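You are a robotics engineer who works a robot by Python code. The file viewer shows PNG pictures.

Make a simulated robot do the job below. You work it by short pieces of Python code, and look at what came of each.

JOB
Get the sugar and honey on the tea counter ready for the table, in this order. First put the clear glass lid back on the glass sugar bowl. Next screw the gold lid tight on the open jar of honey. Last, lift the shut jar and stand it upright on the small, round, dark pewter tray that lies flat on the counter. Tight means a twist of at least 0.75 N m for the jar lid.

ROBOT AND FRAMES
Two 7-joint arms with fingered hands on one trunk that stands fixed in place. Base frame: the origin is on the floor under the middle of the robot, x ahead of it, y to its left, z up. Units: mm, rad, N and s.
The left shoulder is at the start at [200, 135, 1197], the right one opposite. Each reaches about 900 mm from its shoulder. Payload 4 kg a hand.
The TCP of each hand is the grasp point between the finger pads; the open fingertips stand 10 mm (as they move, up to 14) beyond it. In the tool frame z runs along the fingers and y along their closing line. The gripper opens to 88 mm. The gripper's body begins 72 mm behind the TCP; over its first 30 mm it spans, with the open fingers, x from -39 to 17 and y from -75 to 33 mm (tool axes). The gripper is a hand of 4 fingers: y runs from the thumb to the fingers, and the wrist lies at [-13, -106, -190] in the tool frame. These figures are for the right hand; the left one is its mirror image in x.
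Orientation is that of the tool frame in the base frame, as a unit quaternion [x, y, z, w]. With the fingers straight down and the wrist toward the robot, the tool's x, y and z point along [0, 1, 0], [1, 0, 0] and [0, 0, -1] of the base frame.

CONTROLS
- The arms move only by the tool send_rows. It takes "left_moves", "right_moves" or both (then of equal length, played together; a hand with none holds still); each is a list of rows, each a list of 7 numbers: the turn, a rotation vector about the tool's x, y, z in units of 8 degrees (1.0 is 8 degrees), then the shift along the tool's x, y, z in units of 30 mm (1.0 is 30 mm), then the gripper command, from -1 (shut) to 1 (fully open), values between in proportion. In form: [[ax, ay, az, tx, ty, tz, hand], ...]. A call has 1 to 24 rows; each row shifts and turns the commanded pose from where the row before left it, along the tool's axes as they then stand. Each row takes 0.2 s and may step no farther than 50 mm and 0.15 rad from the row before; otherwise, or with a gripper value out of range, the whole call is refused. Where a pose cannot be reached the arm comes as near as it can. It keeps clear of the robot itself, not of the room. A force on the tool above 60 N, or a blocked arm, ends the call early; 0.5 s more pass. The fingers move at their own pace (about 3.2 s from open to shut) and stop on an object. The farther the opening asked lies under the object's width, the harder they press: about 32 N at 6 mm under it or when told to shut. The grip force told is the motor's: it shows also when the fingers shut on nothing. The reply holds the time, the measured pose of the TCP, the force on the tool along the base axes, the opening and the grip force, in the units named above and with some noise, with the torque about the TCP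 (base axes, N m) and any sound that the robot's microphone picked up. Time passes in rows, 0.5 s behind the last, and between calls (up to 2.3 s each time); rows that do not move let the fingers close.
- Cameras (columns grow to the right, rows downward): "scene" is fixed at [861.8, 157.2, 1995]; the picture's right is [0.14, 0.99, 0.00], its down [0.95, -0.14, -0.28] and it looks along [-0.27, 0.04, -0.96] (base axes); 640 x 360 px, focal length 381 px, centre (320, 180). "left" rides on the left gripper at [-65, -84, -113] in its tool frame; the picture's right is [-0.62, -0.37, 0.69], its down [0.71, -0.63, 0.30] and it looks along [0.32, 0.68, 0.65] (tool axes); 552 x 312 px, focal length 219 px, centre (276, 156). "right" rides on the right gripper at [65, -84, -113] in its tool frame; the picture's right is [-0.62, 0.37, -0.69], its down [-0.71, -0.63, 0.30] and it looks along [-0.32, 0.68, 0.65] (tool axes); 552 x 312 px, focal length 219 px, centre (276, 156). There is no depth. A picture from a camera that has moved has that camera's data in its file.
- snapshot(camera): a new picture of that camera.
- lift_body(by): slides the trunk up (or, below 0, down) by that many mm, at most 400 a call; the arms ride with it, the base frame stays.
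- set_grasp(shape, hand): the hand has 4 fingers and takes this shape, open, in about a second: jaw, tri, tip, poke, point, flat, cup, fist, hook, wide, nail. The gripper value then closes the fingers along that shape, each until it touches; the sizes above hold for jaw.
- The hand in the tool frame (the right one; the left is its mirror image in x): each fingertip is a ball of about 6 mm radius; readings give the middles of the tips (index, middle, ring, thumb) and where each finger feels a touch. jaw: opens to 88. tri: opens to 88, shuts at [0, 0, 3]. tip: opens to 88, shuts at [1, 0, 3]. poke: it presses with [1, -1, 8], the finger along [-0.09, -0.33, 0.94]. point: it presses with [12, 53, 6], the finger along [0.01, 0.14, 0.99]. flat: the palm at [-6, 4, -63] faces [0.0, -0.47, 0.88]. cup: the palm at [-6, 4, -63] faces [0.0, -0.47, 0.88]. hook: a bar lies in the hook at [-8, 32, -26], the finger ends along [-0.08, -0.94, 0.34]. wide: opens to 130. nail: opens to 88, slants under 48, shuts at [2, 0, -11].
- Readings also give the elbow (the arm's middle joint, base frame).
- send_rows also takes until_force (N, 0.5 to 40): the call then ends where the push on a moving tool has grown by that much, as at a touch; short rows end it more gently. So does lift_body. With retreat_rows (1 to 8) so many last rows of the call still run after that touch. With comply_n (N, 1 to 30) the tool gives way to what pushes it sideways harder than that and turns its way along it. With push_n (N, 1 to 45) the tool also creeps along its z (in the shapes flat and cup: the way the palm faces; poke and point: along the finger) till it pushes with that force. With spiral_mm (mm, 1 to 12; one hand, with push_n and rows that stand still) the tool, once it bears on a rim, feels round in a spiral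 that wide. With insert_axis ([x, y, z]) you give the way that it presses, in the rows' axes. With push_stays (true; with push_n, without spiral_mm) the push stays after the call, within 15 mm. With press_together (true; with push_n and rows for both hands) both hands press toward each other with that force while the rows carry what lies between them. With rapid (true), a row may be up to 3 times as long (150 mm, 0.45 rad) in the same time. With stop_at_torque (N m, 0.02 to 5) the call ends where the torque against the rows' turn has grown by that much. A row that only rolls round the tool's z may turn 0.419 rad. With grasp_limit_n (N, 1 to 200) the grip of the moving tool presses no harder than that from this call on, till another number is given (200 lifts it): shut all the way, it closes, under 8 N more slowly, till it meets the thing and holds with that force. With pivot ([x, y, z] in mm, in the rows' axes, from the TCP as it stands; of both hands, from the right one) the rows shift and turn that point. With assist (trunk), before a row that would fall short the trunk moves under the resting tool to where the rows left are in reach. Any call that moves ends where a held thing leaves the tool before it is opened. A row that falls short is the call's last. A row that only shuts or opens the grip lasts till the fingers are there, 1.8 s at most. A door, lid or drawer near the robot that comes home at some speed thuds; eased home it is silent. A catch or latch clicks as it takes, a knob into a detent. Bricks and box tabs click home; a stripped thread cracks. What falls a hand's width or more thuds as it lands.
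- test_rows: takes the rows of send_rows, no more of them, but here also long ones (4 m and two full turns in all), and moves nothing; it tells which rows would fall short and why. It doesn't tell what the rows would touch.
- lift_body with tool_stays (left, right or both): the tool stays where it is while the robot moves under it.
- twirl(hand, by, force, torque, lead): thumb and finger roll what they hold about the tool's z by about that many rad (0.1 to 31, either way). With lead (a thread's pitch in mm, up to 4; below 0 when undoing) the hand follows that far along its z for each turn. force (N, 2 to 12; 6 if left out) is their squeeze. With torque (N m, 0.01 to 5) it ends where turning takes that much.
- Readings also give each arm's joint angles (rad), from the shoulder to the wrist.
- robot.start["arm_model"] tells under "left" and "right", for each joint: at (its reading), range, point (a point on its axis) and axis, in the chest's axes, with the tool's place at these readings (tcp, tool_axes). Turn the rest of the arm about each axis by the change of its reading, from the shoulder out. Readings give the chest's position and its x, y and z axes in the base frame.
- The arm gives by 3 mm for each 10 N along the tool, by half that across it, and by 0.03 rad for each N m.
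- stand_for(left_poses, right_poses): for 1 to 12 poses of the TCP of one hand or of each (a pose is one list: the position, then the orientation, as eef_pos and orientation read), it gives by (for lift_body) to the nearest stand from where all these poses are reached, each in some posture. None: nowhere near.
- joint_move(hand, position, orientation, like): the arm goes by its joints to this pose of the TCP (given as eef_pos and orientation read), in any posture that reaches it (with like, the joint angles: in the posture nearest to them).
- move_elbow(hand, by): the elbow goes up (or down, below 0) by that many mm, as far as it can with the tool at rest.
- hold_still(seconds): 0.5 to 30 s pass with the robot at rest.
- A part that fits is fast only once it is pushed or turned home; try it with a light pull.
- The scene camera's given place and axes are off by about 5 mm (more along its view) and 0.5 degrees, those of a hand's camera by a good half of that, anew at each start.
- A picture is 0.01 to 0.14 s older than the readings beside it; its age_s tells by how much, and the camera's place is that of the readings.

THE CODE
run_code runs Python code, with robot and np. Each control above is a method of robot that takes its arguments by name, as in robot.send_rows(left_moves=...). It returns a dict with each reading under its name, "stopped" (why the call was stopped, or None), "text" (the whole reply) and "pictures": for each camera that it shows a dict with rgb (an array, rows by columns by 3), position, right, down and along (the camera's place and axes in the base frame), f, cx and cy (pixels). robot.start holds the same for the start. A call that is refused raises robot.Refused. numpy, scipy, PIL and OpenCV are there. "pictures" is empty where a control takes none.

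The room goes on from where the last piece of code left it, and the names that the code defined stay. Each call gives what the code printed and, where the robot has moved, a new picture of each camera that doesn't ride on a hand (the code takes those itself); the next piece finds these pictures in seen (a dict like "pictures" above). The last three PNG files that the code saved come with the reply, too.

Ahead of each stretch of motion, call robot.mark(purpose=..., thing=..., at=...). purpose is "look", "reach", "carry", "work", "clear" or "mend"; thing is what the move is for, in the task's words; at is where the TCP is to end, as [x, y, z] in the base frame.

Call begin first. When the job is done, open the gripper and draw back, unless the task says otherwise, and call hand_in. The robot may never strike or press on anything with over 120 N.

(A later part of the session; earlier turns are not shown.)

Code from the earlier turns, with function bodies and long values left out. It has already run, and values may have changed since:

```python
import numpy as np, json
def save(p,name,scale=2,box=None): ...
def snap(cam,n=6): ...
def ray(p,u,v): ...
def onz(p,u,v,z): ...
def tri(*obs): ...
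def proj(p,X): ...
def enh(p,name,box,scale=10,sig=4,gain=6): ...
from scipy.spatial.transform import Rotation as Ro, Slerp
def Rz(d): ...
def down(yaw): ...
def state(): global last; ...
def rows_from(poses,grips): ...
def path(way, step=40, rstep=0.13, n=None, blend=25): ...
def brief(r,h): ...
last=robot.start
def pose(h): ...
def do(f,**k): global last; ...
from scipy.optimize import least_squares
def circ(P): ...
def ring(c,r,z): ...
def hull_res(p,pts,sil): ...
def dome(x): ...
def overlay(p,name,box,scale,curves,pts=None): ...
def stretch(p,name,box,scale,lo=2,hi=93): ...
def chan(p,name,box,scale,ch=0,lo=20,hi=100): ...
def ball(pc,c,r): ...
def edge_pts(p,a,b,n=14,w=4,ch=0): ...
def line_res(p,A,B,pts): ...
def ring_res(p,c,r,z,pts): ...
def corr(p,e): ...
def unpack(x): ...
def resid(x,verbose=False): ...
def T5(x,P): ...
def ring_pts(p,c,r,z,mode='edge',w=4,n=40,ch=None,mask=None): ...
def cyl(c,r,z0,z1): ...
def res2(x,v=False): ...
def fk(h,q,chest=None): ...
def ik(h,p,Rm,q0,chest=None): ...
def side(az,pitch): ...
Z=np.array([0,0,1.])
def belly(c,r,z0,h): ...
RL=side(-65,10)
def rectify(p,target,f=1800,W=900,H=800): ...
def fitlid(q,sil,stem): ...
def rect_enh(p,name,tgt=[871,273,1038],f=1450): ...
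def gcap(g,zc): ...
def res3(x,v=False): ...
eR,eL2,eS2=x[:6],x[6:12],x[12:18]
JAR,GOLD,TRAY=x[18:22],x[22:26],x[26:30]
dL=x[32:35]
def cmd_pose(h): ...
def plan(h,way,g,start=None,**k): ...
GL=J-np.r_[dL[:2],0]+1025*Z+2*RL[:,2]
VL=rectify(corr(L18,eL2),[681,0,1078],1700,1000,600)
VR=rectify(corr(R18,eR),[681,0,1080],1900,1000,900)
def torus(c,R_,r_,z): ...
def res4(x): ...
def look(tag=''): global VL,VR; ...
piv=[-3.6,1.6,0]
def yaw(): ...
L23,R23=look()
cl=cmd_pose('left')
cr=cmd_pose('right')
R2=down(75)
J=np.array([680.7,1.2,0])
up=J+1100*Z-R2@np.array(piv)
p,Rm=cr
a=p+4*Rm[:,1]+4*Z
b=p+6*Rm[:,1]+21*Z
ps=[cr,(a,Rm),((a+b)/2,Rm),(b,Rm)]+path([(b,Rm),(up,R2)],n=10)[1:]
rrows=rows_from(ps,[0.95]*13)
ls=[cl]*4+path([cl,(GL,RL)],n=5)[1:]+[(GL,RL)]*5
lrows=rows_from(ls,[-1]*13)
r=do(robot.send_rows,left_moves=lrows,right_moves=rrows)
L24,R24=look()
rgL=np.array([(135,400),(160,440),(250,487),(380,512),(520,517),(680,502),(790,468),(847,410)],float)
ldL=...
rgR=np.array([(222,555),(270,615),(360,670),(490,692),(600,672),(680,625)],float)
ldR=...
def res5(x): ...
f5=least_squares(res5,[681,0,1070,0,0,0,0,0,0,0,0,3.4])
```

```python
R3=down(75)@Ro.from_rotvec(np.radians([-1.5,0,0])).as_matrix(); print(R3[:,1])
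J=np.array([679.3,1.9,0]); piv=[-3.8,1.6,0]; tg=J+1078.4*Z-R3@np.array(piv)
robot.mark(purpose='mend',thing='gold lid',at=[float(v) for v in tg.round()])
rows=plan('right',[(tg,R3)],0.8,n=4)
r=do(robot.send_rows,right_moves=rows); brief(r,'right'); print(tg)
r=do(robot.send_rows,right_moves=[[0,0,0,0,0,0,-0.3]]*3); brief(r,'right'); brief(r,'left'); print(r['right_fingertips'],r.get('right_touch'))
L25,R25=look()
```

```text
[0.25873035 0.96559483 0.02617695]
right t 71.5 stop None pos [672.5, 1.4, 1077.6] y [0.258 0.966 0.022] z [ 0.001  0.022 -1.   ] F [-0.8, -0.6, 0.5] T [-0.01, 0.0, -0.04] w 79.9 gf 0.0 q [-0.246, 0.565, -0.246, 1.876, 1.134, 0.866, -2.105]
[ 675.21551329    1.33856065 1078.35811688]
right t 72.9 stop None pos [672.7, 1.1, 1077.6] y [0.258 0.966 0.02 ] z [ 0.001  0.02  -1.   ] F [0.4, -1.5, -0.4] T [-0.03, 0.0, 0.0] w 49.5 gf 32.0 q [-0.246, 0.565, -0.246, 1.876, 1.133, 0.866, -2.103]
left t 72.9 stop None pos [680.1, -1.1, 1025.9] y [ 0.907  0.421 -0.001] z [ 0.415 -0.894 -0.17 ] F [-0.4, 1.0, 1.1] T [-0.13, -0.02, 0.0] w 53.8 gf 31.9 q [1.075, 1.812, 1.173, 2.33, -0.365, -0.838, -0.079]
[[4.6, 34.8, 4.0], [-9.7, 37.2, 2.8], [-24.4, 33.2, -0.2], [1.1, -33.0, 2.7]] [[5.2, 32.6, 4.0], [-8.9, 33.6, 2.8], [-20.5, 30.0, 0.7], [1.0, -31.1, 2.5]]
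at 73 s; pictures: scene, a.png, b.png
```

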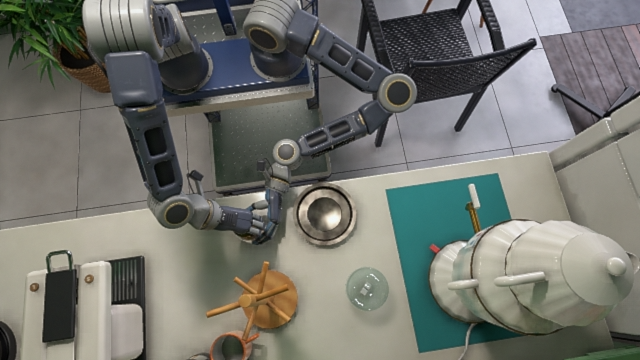

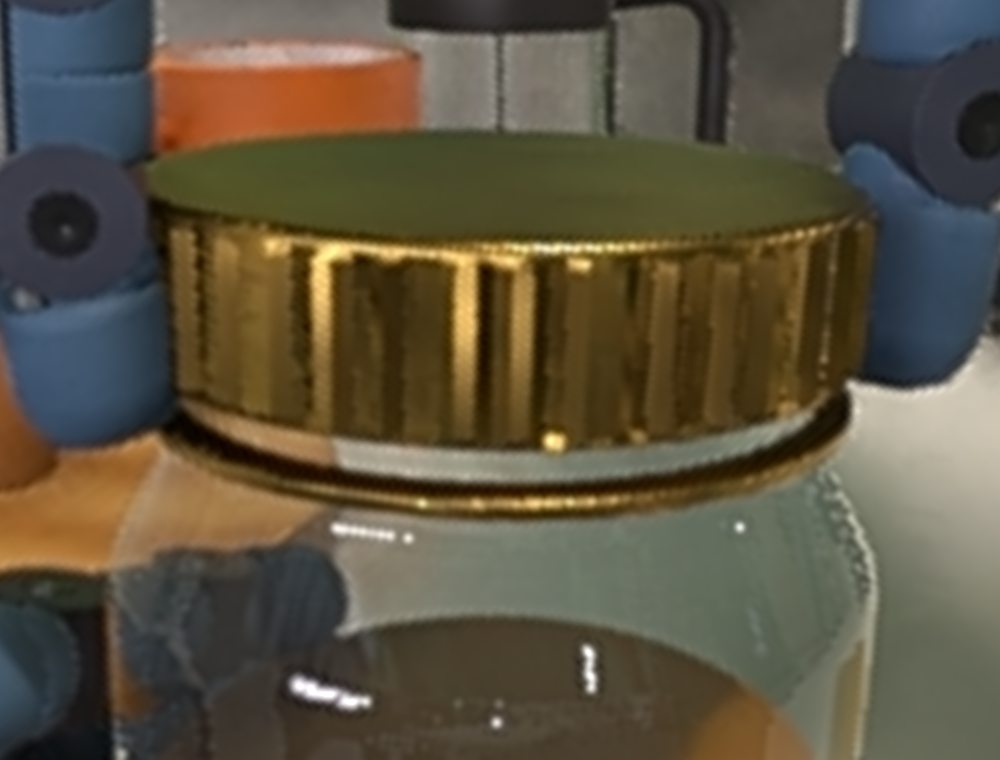

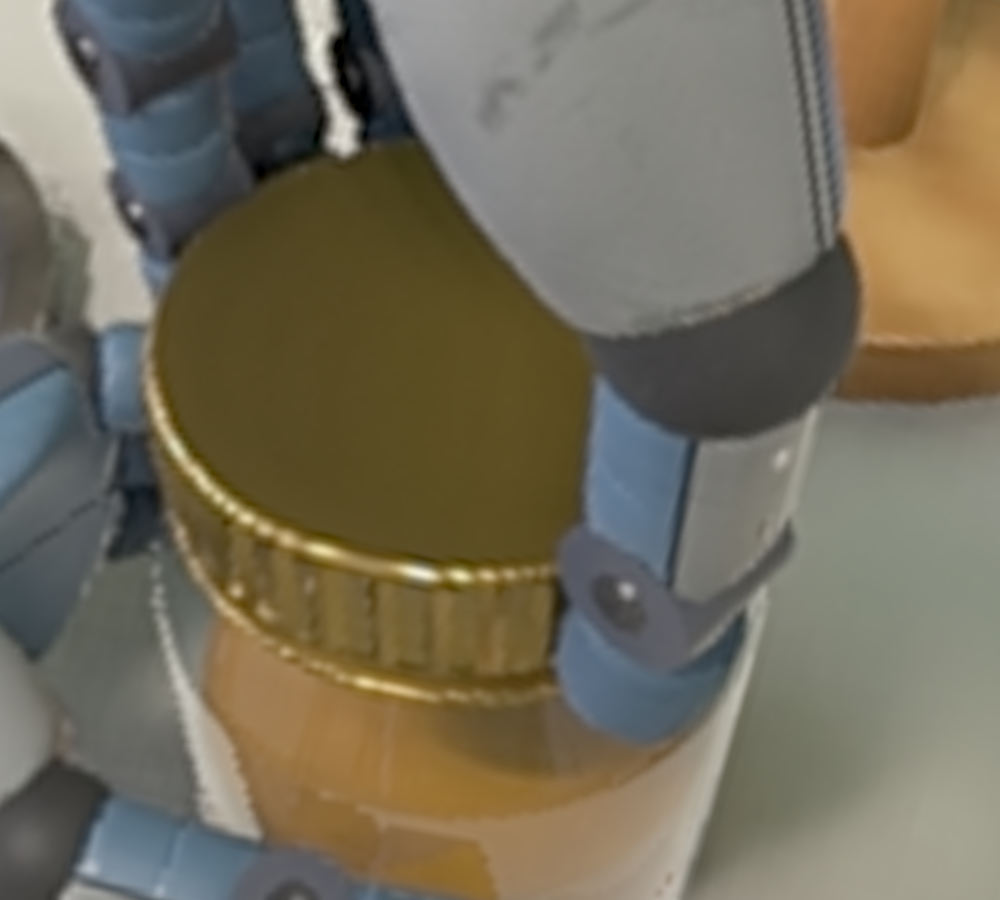

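```python
robot.mark(purpose='work',thing='gold lid',at=[673,3,1077])
piv=[-6,1.8,0]; ax=R3.T@(-Z)
def twist(deg,n,dz=0,**k):
    row=[*(ax*deg/n/8),*(ax*dz/n/30),-0.3]
    r=do(robot.send_rows,right_moves=[[float(v) for v in row]]*n,pivot=piv,**k)
    print('yaw',yaw(),'stop',r['stopped'],'pos',r['right_eef_pos'],'TR',r['right_ft_torque'],'TL',r['left_ft_torque'],'F',r['right_contact_force'],'gf',r['right_gripper_force'],'w',r['right_gripper_width'],'\n   tips',r['right_fingertips'],'\n   touch',r.get('right_touch'),'\n   ltips',r['left_fingertips'],r['left_eef_pos'])
    return r
r=twist(6,3,1.5); best=r['right_ft_torque'][2]
for i in range(3):
    t=r['right_ft_torque'][2]
    if r['stopped'] or t>0.88 or t<best-0.06 or r['right_fingertips'][3][2]<-2: break
    best=max(best,t); r=twist(3,2)
L26,R26=look()
```

```text
yaw 69.5 stop None pos [673.6, 3.5, 1077.5] TR [-0.1, 0.06, 0.21] TL [-0.14, 0.04, -0.26] F [-2.1, -1.9, 2.5] gf 31.8 w 47.9 
   tips [[5.9, 34.2, 4.3], [-8.8, 35.6, 3.3], [-23.0, 32.7, -0.6], [-2.0, -33.1, 3.5]] 
   touch [[4.9, 31.2, 4.1], [-8.1, 33.1, 2.8], [-21.1, 30.2, 0.0], [-2.9, -30.2, 1.6]] 
   ltips [[-4.3, 37.9, 2.5], [10.2, 38.0, 4.2], [22.1, 38.9, 0.1], [-0.2, -36.4, 1.4]] [680.9, -1.5, 1026.4]
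yaw 66.7 stop None pos [673.3, 4.0, 1077.4] TR [-0.1, 0.04, 0.48] TL [-0.16, -0.01, -0.43] F [-2.7, -1.0, 1.5] gf 32.5 w 48.0 
   tips [[5.9, 34.2, 4.3], [-7.2, 36.3, 3.5], [-23.2, 34.5, 1.1], [-3.6, -33.8, 2.0]] 
   touch [[5.2, 31.1, 4.0], [-7.5, 33.5, 3.6], [-20.7, 32.0, 0.0], [-3.6, -30.8, 2.0]] 
   ltips [[-4.3, 37.9, 2.5], [10.2, 38.0, 4.2], [22.8, 39.0, -0.3], [-0.2, -36.4, 1.4]] [681.0, -1.6, 1026.3]
yaw 64.1 stop None pos [673.9, 3.7, 1078.1] TR [-0.11, 0.03, 0.66] TL [-0.17, 0.01, -0.68] F [-2.3, -1.5, 0.1] gf 32.4 w 47.9 
   tips [[6.0, 32.7, 3.5], [-8.1, 36.5, 3.3], [-22.9, 32.4, 0.0], [-2.6, -32.7, 3.0]] 
   touch [[5.0, 32.5, 4.0], [-8.2, 32.6, 2.9], [-20.6, 30.2, 0.0], [-1.7, -29.5, 2.0]] 
   ltips [[-4.3, 37.9, 2.5], [9.5, 38.6, 4.1], [23.1, 40.3, -0.2], [-0.2, -36.4, 1.4]] [681.1, -1.8, 1026.4]
yaw 61.6 stop None pos [673.3, 3.5, 1077.7] TR [-0.05, 0.03, 0.82] TL [-0.16, 0.09, -0.83] F [-4.4, -1.3, 3.2] gf 31.8 w 47.5 
   tips [[6.0, 32.7, 3.5], [-8.8, 36.3, 2.9], [-22.9, 33.4, -0.6], [-1.5, -33.3, 2.8]] 
   touch [[5.7, 30.5, 4.3], [-9.3, 33.4, 3.5], [-21.3, 31.0, 0.1], [-0.7, -30.0, 3.2]] 
   ltips [[-4.3, 37.9, 2.5], [9.5, 38.6, 4.1], [23.1, 40.3, -0.2], [0.1, -35.8, 1.6]] [681.2, -1.9, 1026.3]
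at 76 s; pictures: scene, a.png, b.png
```

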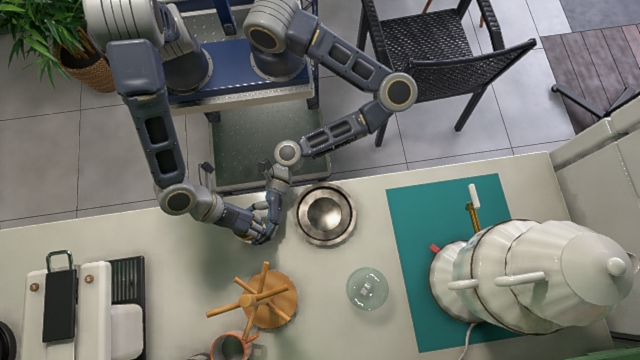

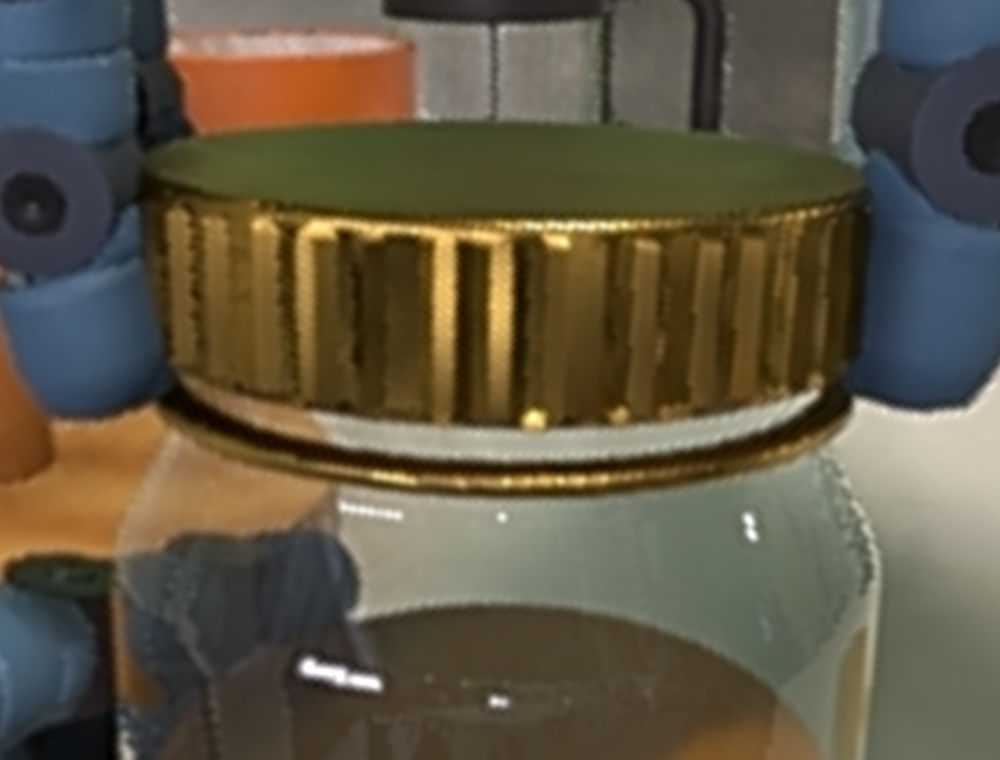

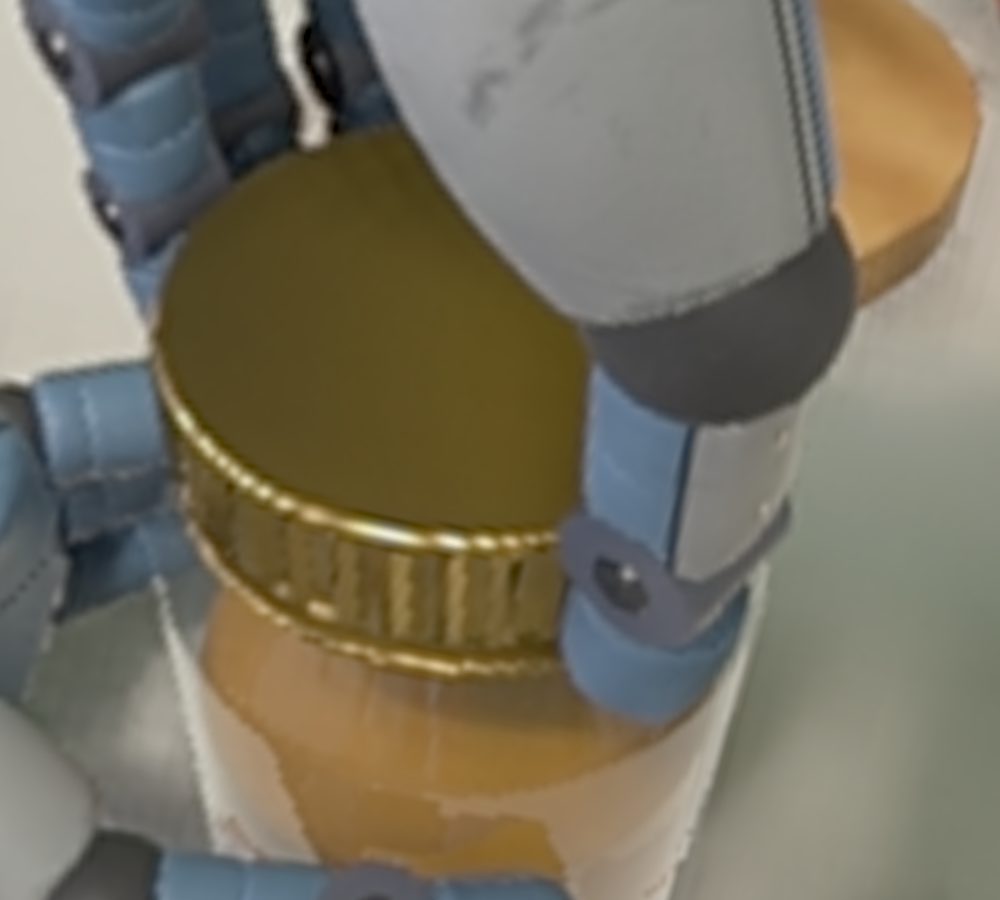

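```python
r=twist(3,2)
print([ (k,r[k]) for k in r if 'sound' in k or 'hear' in k or 'micro' in k])
L27,R27=look(); save(rectify(corr(L27,eL2),[680,0,1035],900,900,1000),'c.png',1)
```

```text
yaw 58.9 stop None pos [674.0, 4.2, 1077.6] TR [0.01, -0.02, 0.91] TL [-0.17, 0.05, -0.9] F [-4.6, -1.3, 2.7] gf 32.5 w 46.8 
   tips [[6.0, 32.7, 3.5], [-8.8, 36.3, 2.9], [-22.9, 33.4, -0.6], [-1.5, -33.3, 2.8]] 
   touch [[4.6, 29.7, 3.8], [-8.5, 32.2, 3.3], [-20.5, 30.6, 0.4], [-0.9, -29.7, 3.1]] 
   ltips [[-4.3, 37.9, 2.5], [9.5, 38.6, 4.1], [23.1, 40.3, -0.2], [0.1, -35.8, 1.6]] [681.2, -2.0, 1026.3]
[]
at 77 s; pictures: scene, a.png, b.png, c.png
```

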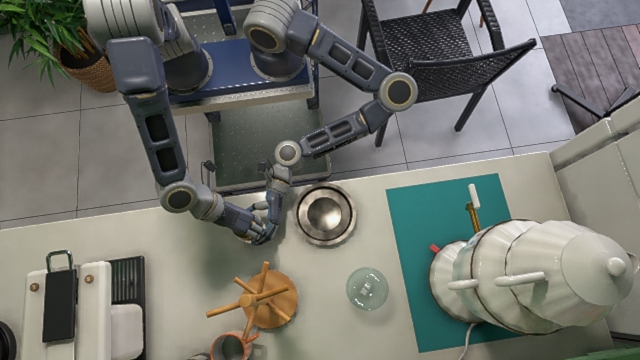

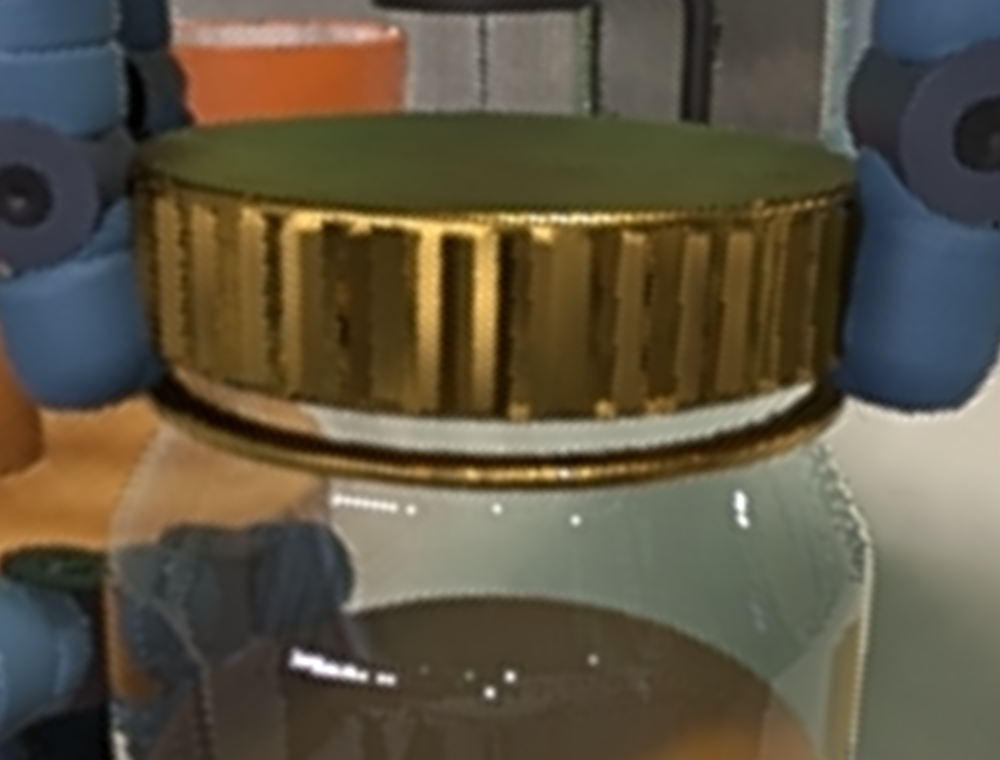

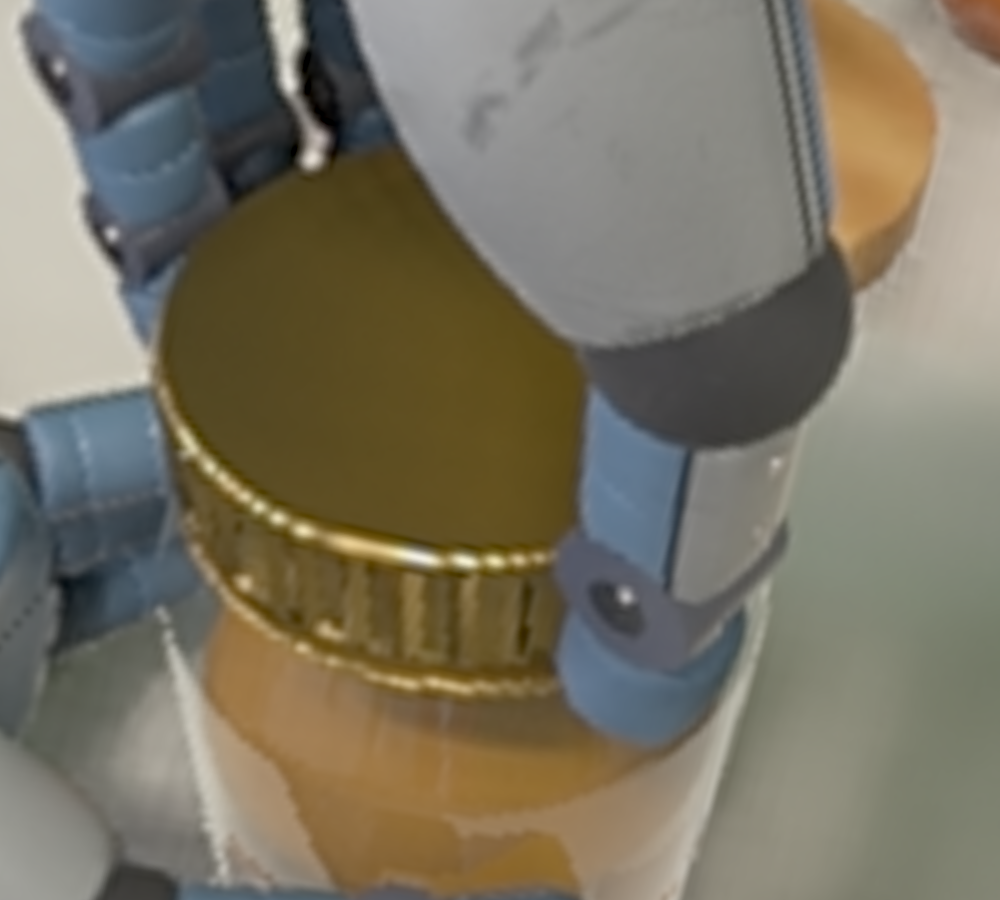

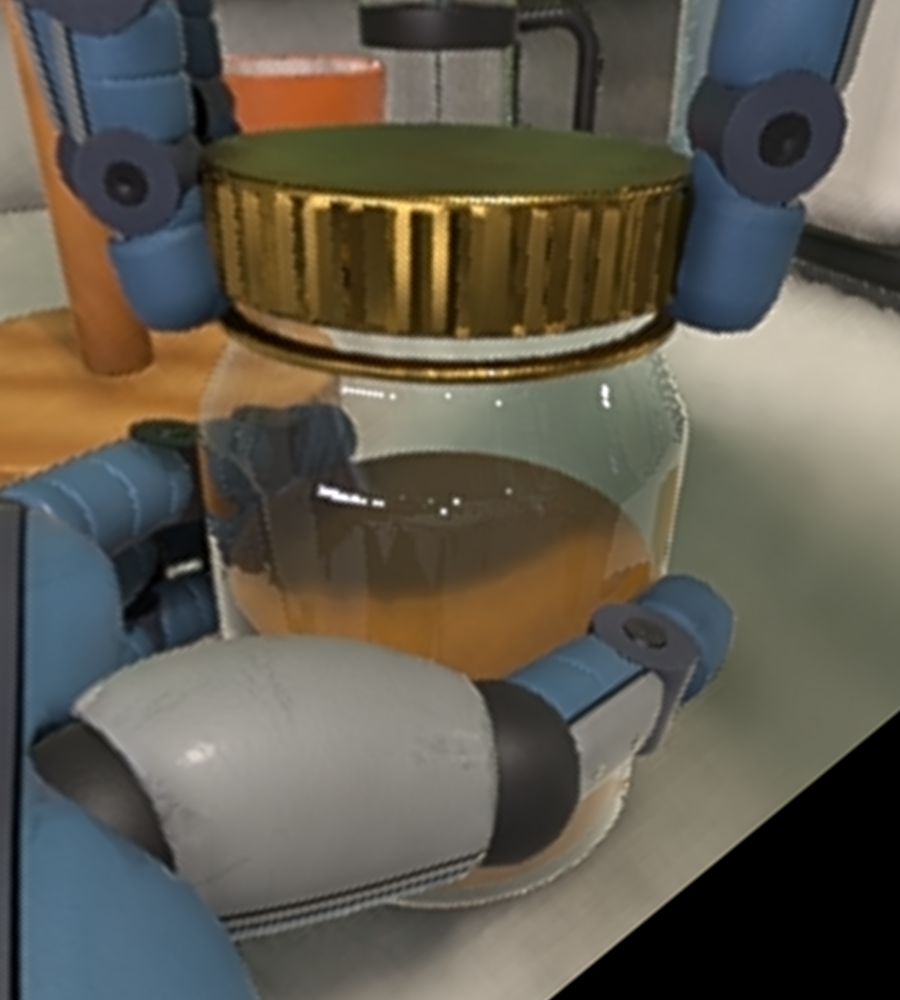

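```python
r=twist(3,2)
L28,R28=look(); S28=snap('scene',20)
# tray floor
Sc=corr(S28,eS2); overlay(Sc,'c.png',(280,170,370,260),9,[ring(TRAY[:2],TRAY[3],TRAY[2]),ring(TRAY[:2],35.5,983)])
```

```text
yaw 56.2 stop None pos [673.1, 6.3, 1077.8] TR [-0.01, 0.01, 1.02] TL [-0.23, 0.12, -1.04] F [-6.3, -0.9, 2.0] gf 32.5 w 46.9 
   tips [[5.0, 32.9, 3.6], [-8.8, 36.3, 2.9], [-22.9, 33.4, -0.6], [0.4, -33.4, 3.1]] 
   touch [[3.8, 29.9, 4.2], [-9.0, 33.6, 2.6], [-20.5, 30.6, 0.2], [0.3, -30.3, 3.2]] 
   ltips [[-4.3, 37.9, 2.5], [9.2, 39.3, 4.2], [23.1, 40.3, -0.2], [0.1, -35.8, 1.6]] [681.3, -3.3, 1026.3]
at 78 s; pictures: scene, a.png, b.png, c.png
```

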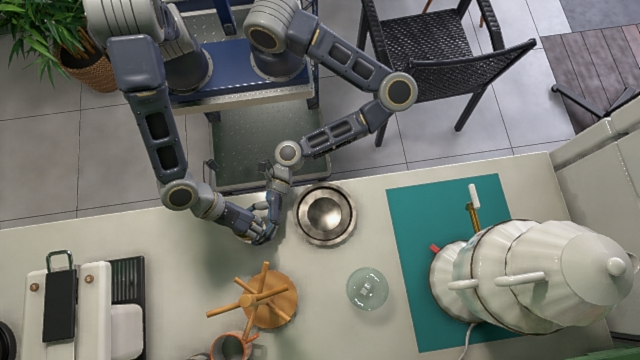

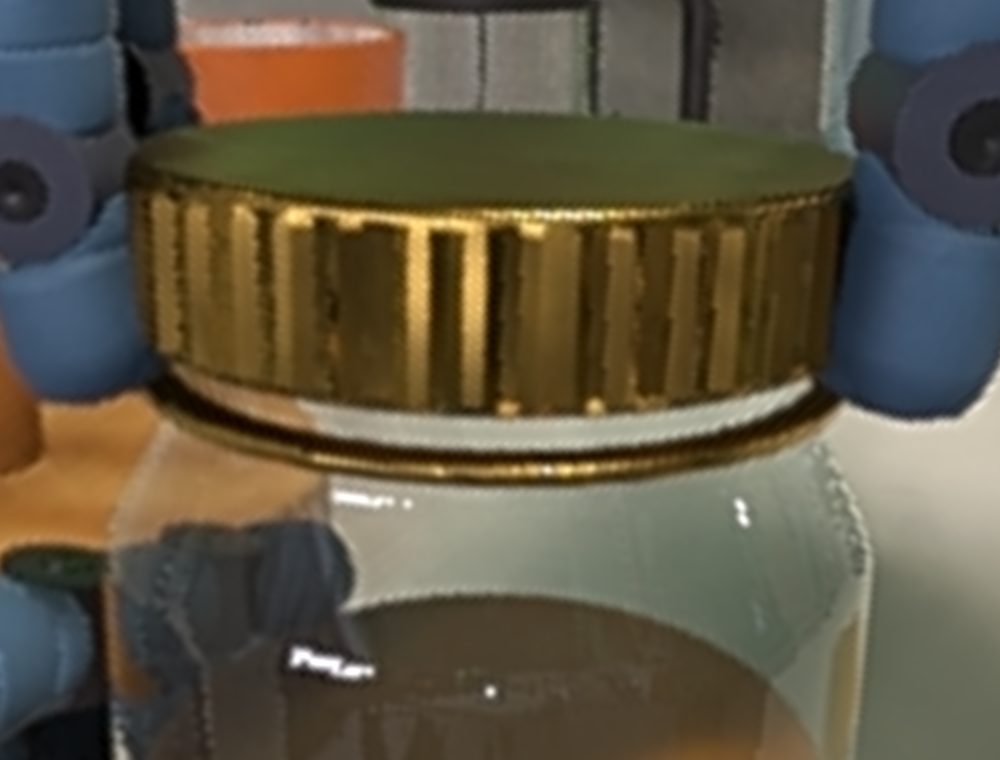

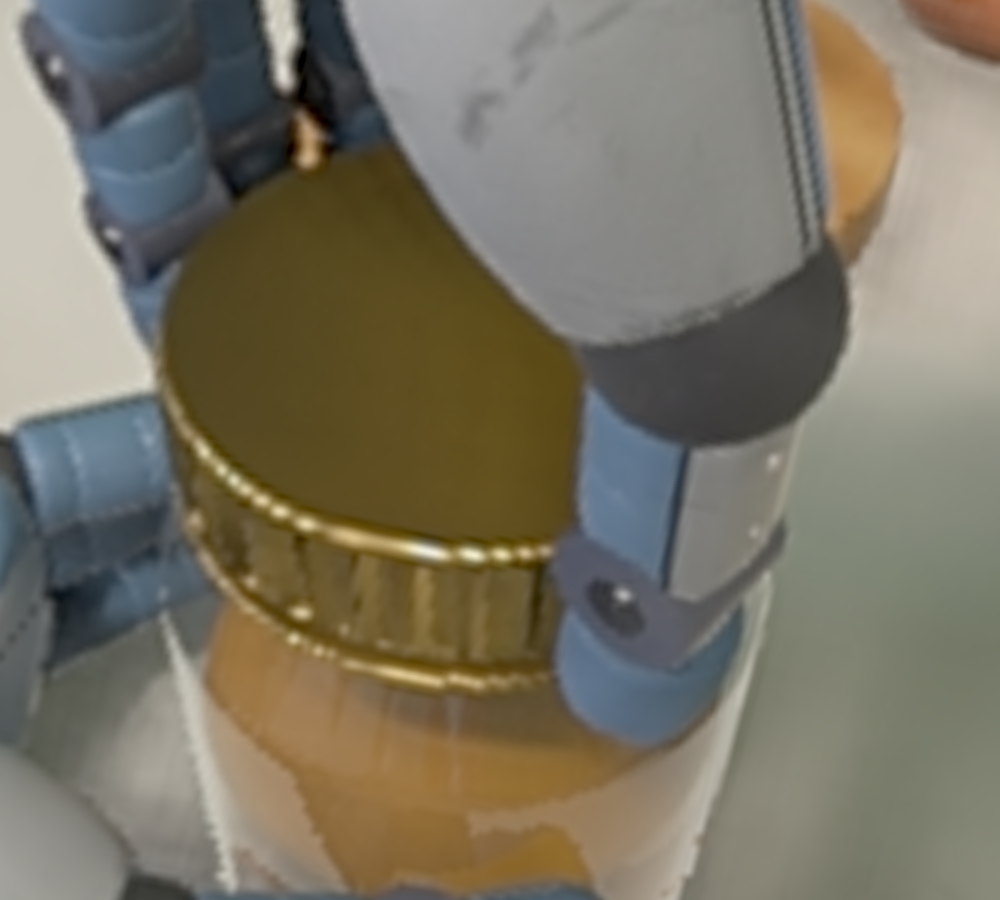

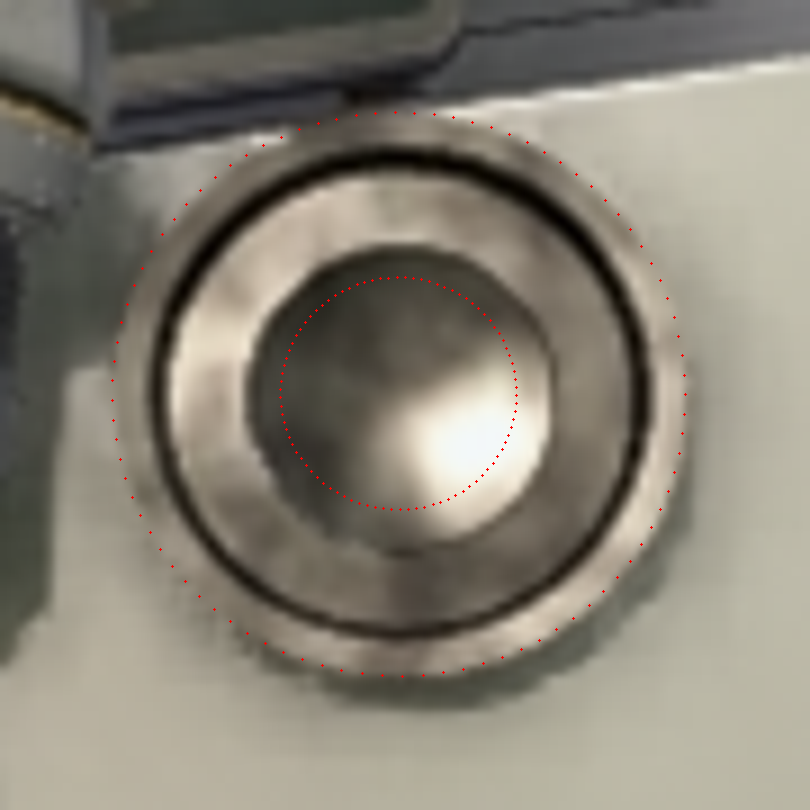

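```python
robot.mark(purpose='clear',thing='gold lid',at=[610,-150,1175])
r=do(robot.send_rows,right_moves=[[0,0,0,0,0,0,1]]); brief(r,'right'); brief(r,'left'); print(r['right_fingertips'],r.get('right_touch'))
if r['right_gripper_width']>78 and not r.get('right_touch'):
    cr=cmd_pose('right'); p,Rm=cr
    rows=plan('right',[(p+42*Z,Rm),([610,-150,1175],down(45))],1,start=cr,step=30,blend=12)
    r=do(robot.send_rows,right_moves=rows); brief(r,'right'); brief(r,'left'); print(r['left_fingertips'],r.get('left_touch'))
L29,R29=look(); save(R29,'c.png',2)
```

```text
right t 80.0 stop None pos [672.0, 7.0, 1078.3] y [0.532 0.846 0.021] z [ 0.011  0.018 -1.   ] F [1.1, 0.4, 0.2] T [-0.02, -0.03, -0.02] w 81.5 gf 0.0 q [-0.302, 0.501, -0.257, 2.004, 1.339, 0.653, -2.03]
left t 80.0 stop None pos [680.5, -3.4, 1026.2] y [0.907 0.421 0.001] z [ 0.415 -0.893 -0.171] F [-0.1, -0.2, -0.5] T [-0.05, -0.09, -0.05] w 55.9 gf 32.2 q [1.073, 1.812, 1.173, 2.33, -0.367, -0.84, -0.08]
[[5.1, 48.7, 3.5], [-8.3, 50.8, 3.4], [-23.7, 50.7, 0.1], [0.1, -50.0, 0.9]] None
right t 82.9 stop None pos [610.5, -148.7, 1174.5] y [0.709 0.705 0.   ] z [ 0.  0. -1.] F [-0.6, -0.3, 0.1] T [0.0, 0.04, -0.03] w 81.4 gf 0.1 q [-0.148, 0.168, -0.466, 2.136, 0.988, 0.789, -1.785]
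left t 82.9 stop None pos [680.6, -3.5, 1026.0] y [ 0.907  0.421 -0.002] z [ 0.414 -0.894 -0.171] F [-0.6, -1.3, -1.4] T [-0.11, -0.02, 0.0] w 55.9 gf 32.3 q [1.073, 1.812, 1.173, 2.328, -0.365, -0.84, -0.079]
[[-5.1, 38.5, 4.0], [9.2, 39.3, 4.2], [22.1, 39.4, 0.5], [-0.3, -37.2, 1.3]] [[-6.2, 35.5, -2.7], [8.6, 34.6, 3.3], [21.6, 36.3, -1.0], [-0.1, -34.4, -3.9]]
at 87 s; pictures: scene, a.png, b.png, c.png
```

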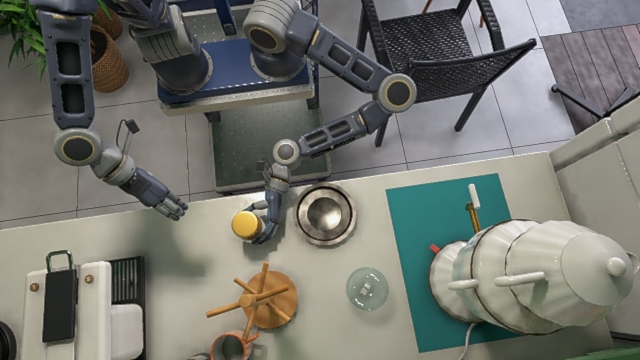

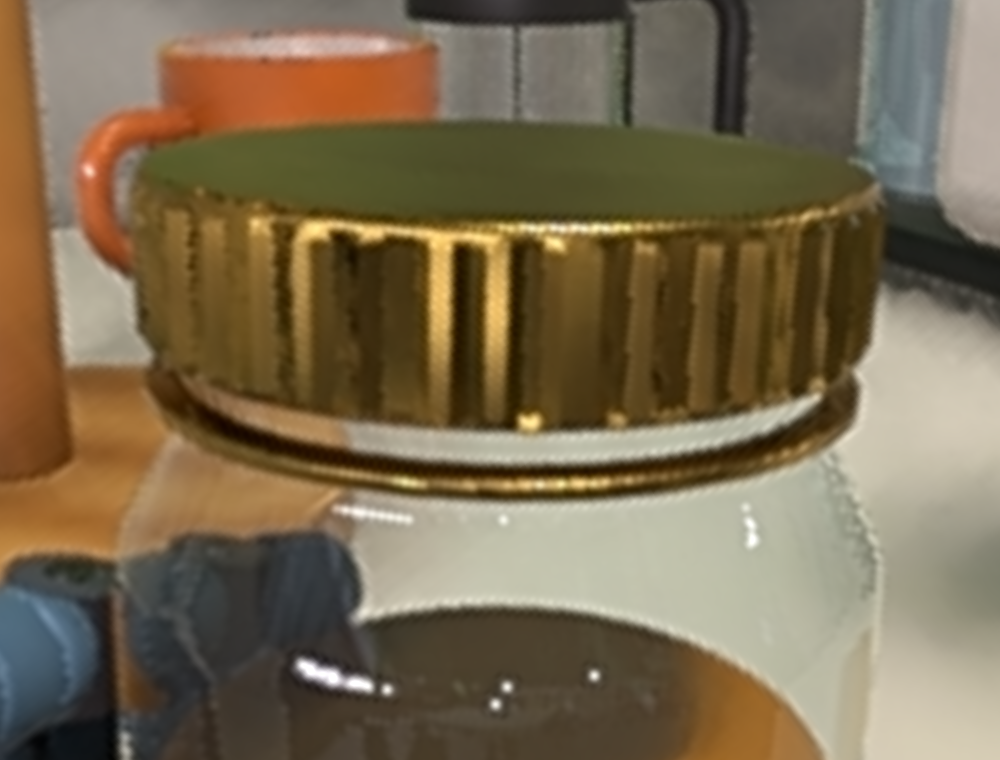

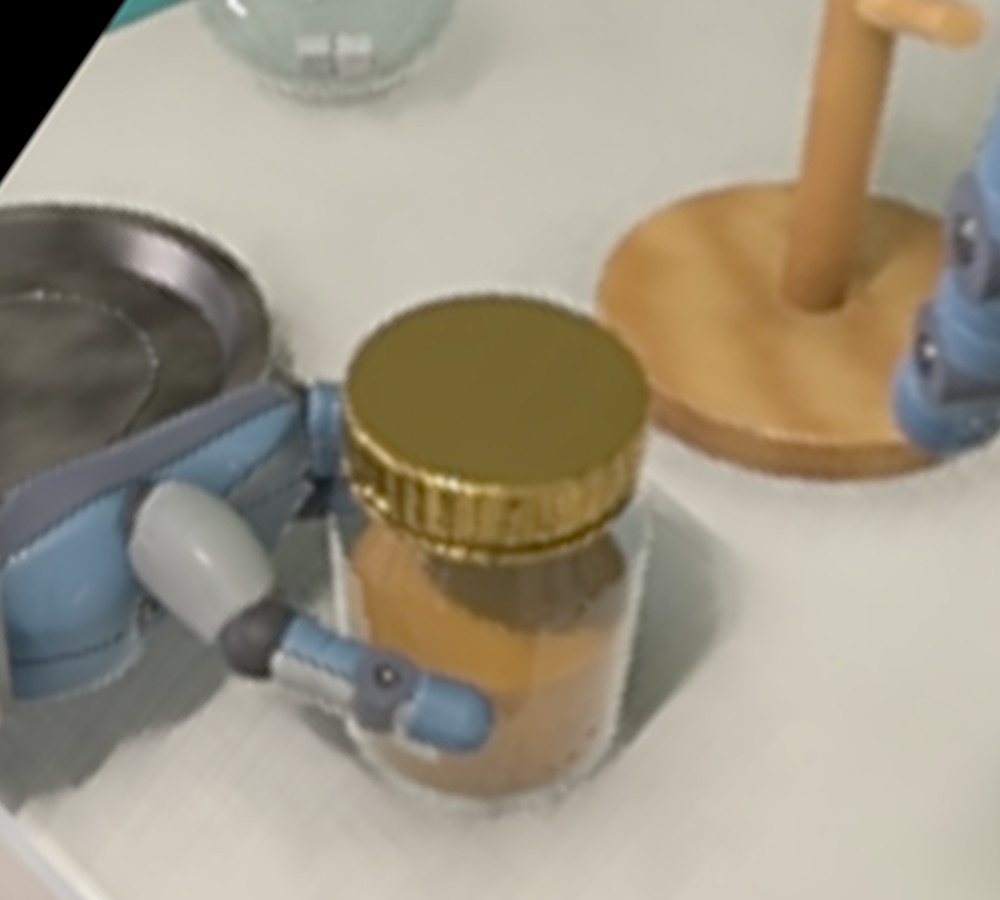

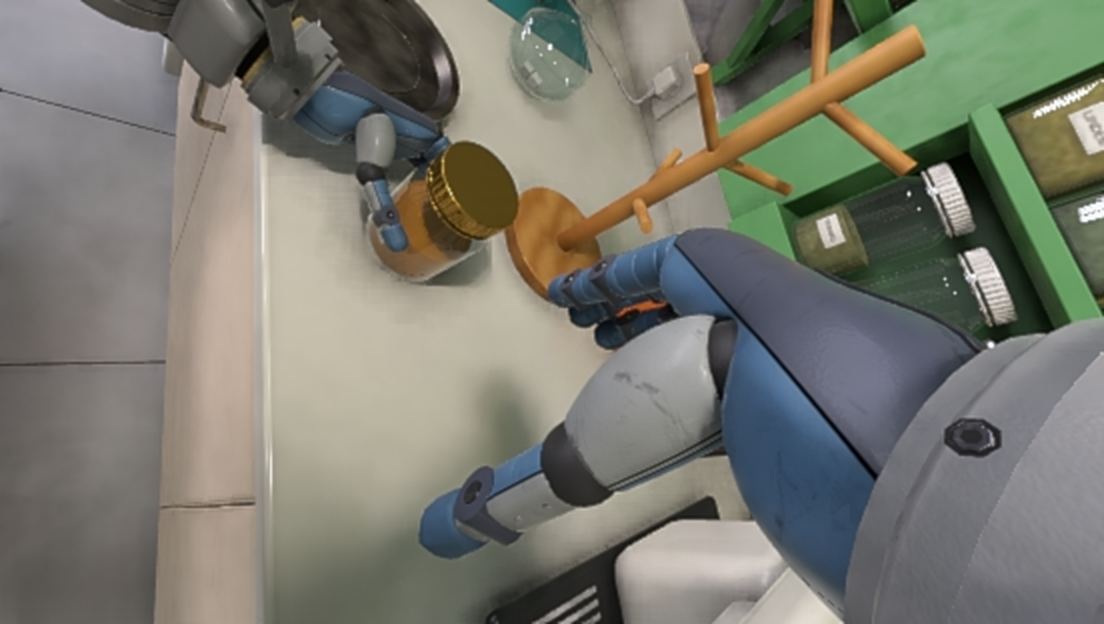

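```python
rgL=np.array([(146,380),(180,428),(270,470),(400,492),(520,496),(680,484),(800,447),(861,392)],float)
ldL=np.array([(131,195),(140,335),(200,378),(350,418),(520,428),(690,417),(815,388),(878,335),(886,195),(810,153),(650,126),(490,121),(310,131),(190,153)],float)
ldR=np.array([(343,390),(375,332),(440,302),(500,294),(580,312),(635,355),(651,405),(640,490),(580,535),(495,548),(400,528),(352,470)],float)
bdR=np.array([(330,540),(340,650),(355,735),(410,790),(490,808),(570,785),(622,715),(642,600),(655,510)],float)
def res6(x):
    vl=dict(VL); vl['position']=VL['position']; vr=dict(VR); vr['position']=VR['position']+x[5:8]
    M=Ro.from_rotvec(np.radians([x[3],x[4],0])); T=M.apply(torus((0,0),30.4,1.4,-4.2))+x[:3]; C=M.apply(gcap([0,0,14,32.1],0))+x[:3]; B=M.apply(cyl((0,0),x[8],-88,-22))+x[:3]
    return np.r_[hull_res(vl,T,rgL)/3,hull_res(vl,C,ldL)/3,hull_res(vr,B,bdR)/4,hull_res(vr,C,ldR)/3,x[5:8]/2]
f7=least_squares(res6,[681,0,1072,0,0,0,0,0,35.5]); print(f7.x.round(1),np.sqrt(np.diag(np.linalg.inv(f7.jac.T@f7.jac))).round(1))
M=Ro.from_rotvec(np.radians([*f7.x[3:5],0])); base=f7.x[:3]+M.apply([0,0,-91])
cl=cmd_pose('left'); p,Rm=pose('left'); offJ=Rm.T@(base-p); print(base,offJ)
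RT=Rz(20)@M.inv().as_matrix()@Rm; tT=np.array([664,199.5,984])-RT@offJ; print(tT,RT.round(2))
sl=Slerp([0,1],Ro.from_matrix([cl[1],RT]))
rows=plan('left',[(cl[0]+[0,8,42],sl(.1).as_matrix()),(tT+[0,-8,40],RT),(tT+7*Z,RT)],-1,start=cl,step=22,blend=14)
print(len(rows),robot.test_rows(left_moves=rows+[[0,0,0,0.2,0,0,-1],[0,0,0,-1,0,-3.3,1]])['text'])
q=np.array(last['left_joint angles'])
for a,b in path([cl,(tT,RT)]): q,e=ik('left',a,b,q)
print(q.round(2),fk('left',q)[2][3:].round().tolist())
```

```text
[ 679.3   -0.3 1072.3    1.5    1.4   -0.6   -0.3   -2.1   34.9] [0.3 0.2 0.1 0.2 0.2 0.8 0.7 0.9 0.4]
[677.03448228   2.05044861 981.34011084] [45.12152776 -0.80448315  1.19441836]
[ 667.79536276  196.20199684 1028.86362104] [[-0.09  0.71  0.7 ]
 [ 0.1   0.71 -0.7 ]
 [-0.99  0.01 -0.14]]
14 every row is in reach
left fingertips at the last pose, as now bent (base frame): [[630.0, 287.0, 1078.0], [630.0, 288.0, 1064.0], [627.0, 294.0, 1052.0], [576.0, 236.0, 1072.0]]
[ 1.55  1.79  1.11  2.38 -0.48 -0.77  0.01] [[240.0, 483.0, 1105.0], [327.0, 425.0, 1073.0], [459.0, 256.0, 1041.0], [528.0, 246.0, 1034.0]]
at 90 s; pictures: scene
```

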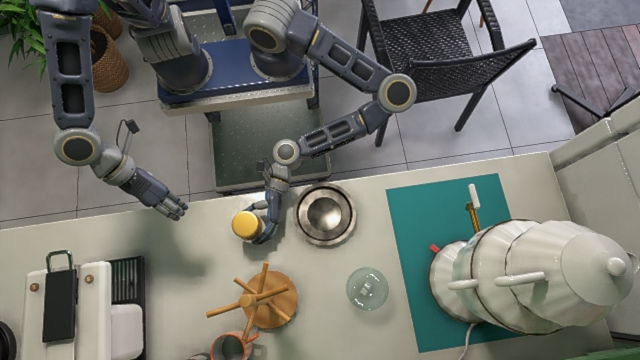

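```python
robot.mark(purpose='carry',thing='shut jar of honey',at=[float(v) for v in tT.round()])
r=do(robot.send_rows,left_moves=rows); brief(r,'left'); print(r['left_fingertips'],r.get('left_touch'))
R30=snap('right',6)
if r['stopped'] is None and np.linalg.norm(pose('left')[0]-tT-7*Z)<4:
    p,Rm=pose('left'); rows=rows_from([(p-k*Z,Rm) for k in (0,3,6,8.5,11,13.5,16)],[-1]*6)
    r=do(robot.send_rows,left_moves=rows,until_force=5); brief(r,'left')
L31=snap('left',15); R31=snap('right',15); S31=snap('scene',15)
save(rectify(corr(L31,eL2),[664,199,1030],750,1000,1000),'a.png',1); save(rectify(corr(R31,eR),[664,199,1020],2000,1000,800),'b.png',1)
overlay(corr(S31,eS2),'c.png',(280,160,370,260),9,[ring(TRAY[:2],TRAY[3],TRAY[2]),ring(TRAY[:2],32,1089)])
```

```text
left t 93.0 stop None pos [667.2, 195.7, 1034.6] y [0.71  0.704 0.007] z [ 0.698 -0.703 -0.137] F [-0.4, -0.6, -3.4] T [0.0, -0.03, 0.03] w 54.9 gf 32.4 q [1.555, 1.78, 1.133, 2.389, -0.45, -0.77, -0.007]
[[-4.8, 38.1, 4.6], [9.1, 38.4, 2.7], [22.5, 38.8, -0.3], [-0.3, -36.9, 2.5]] [[-5.0, 36.7, -2.3], [8.9, 34.3, 1.9], [22.2, 36.1, -1.4], [-1.2, -34.3, -3.8]]
left t 95.6 stop stopped in row 5 (left hand): the force on the tool changed by as much as was asked; the commanded pose now lies on the row's line, as far along as the tool got pos [667.6, 197.4, 1027.6] y [0.708 0.706 0.008] z [ 0.701 -0.7   -0.136] F [-0.3, -0.1, -1.7] T [-0.06, -0.03, -0.02] w 54.8 gf 31.8 q [1.564, 1.796, 1.119, 2.377, -0.475, -0.759, -0.002]
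at 103 s; pictures: scene, a.png, b.png, c.png
```

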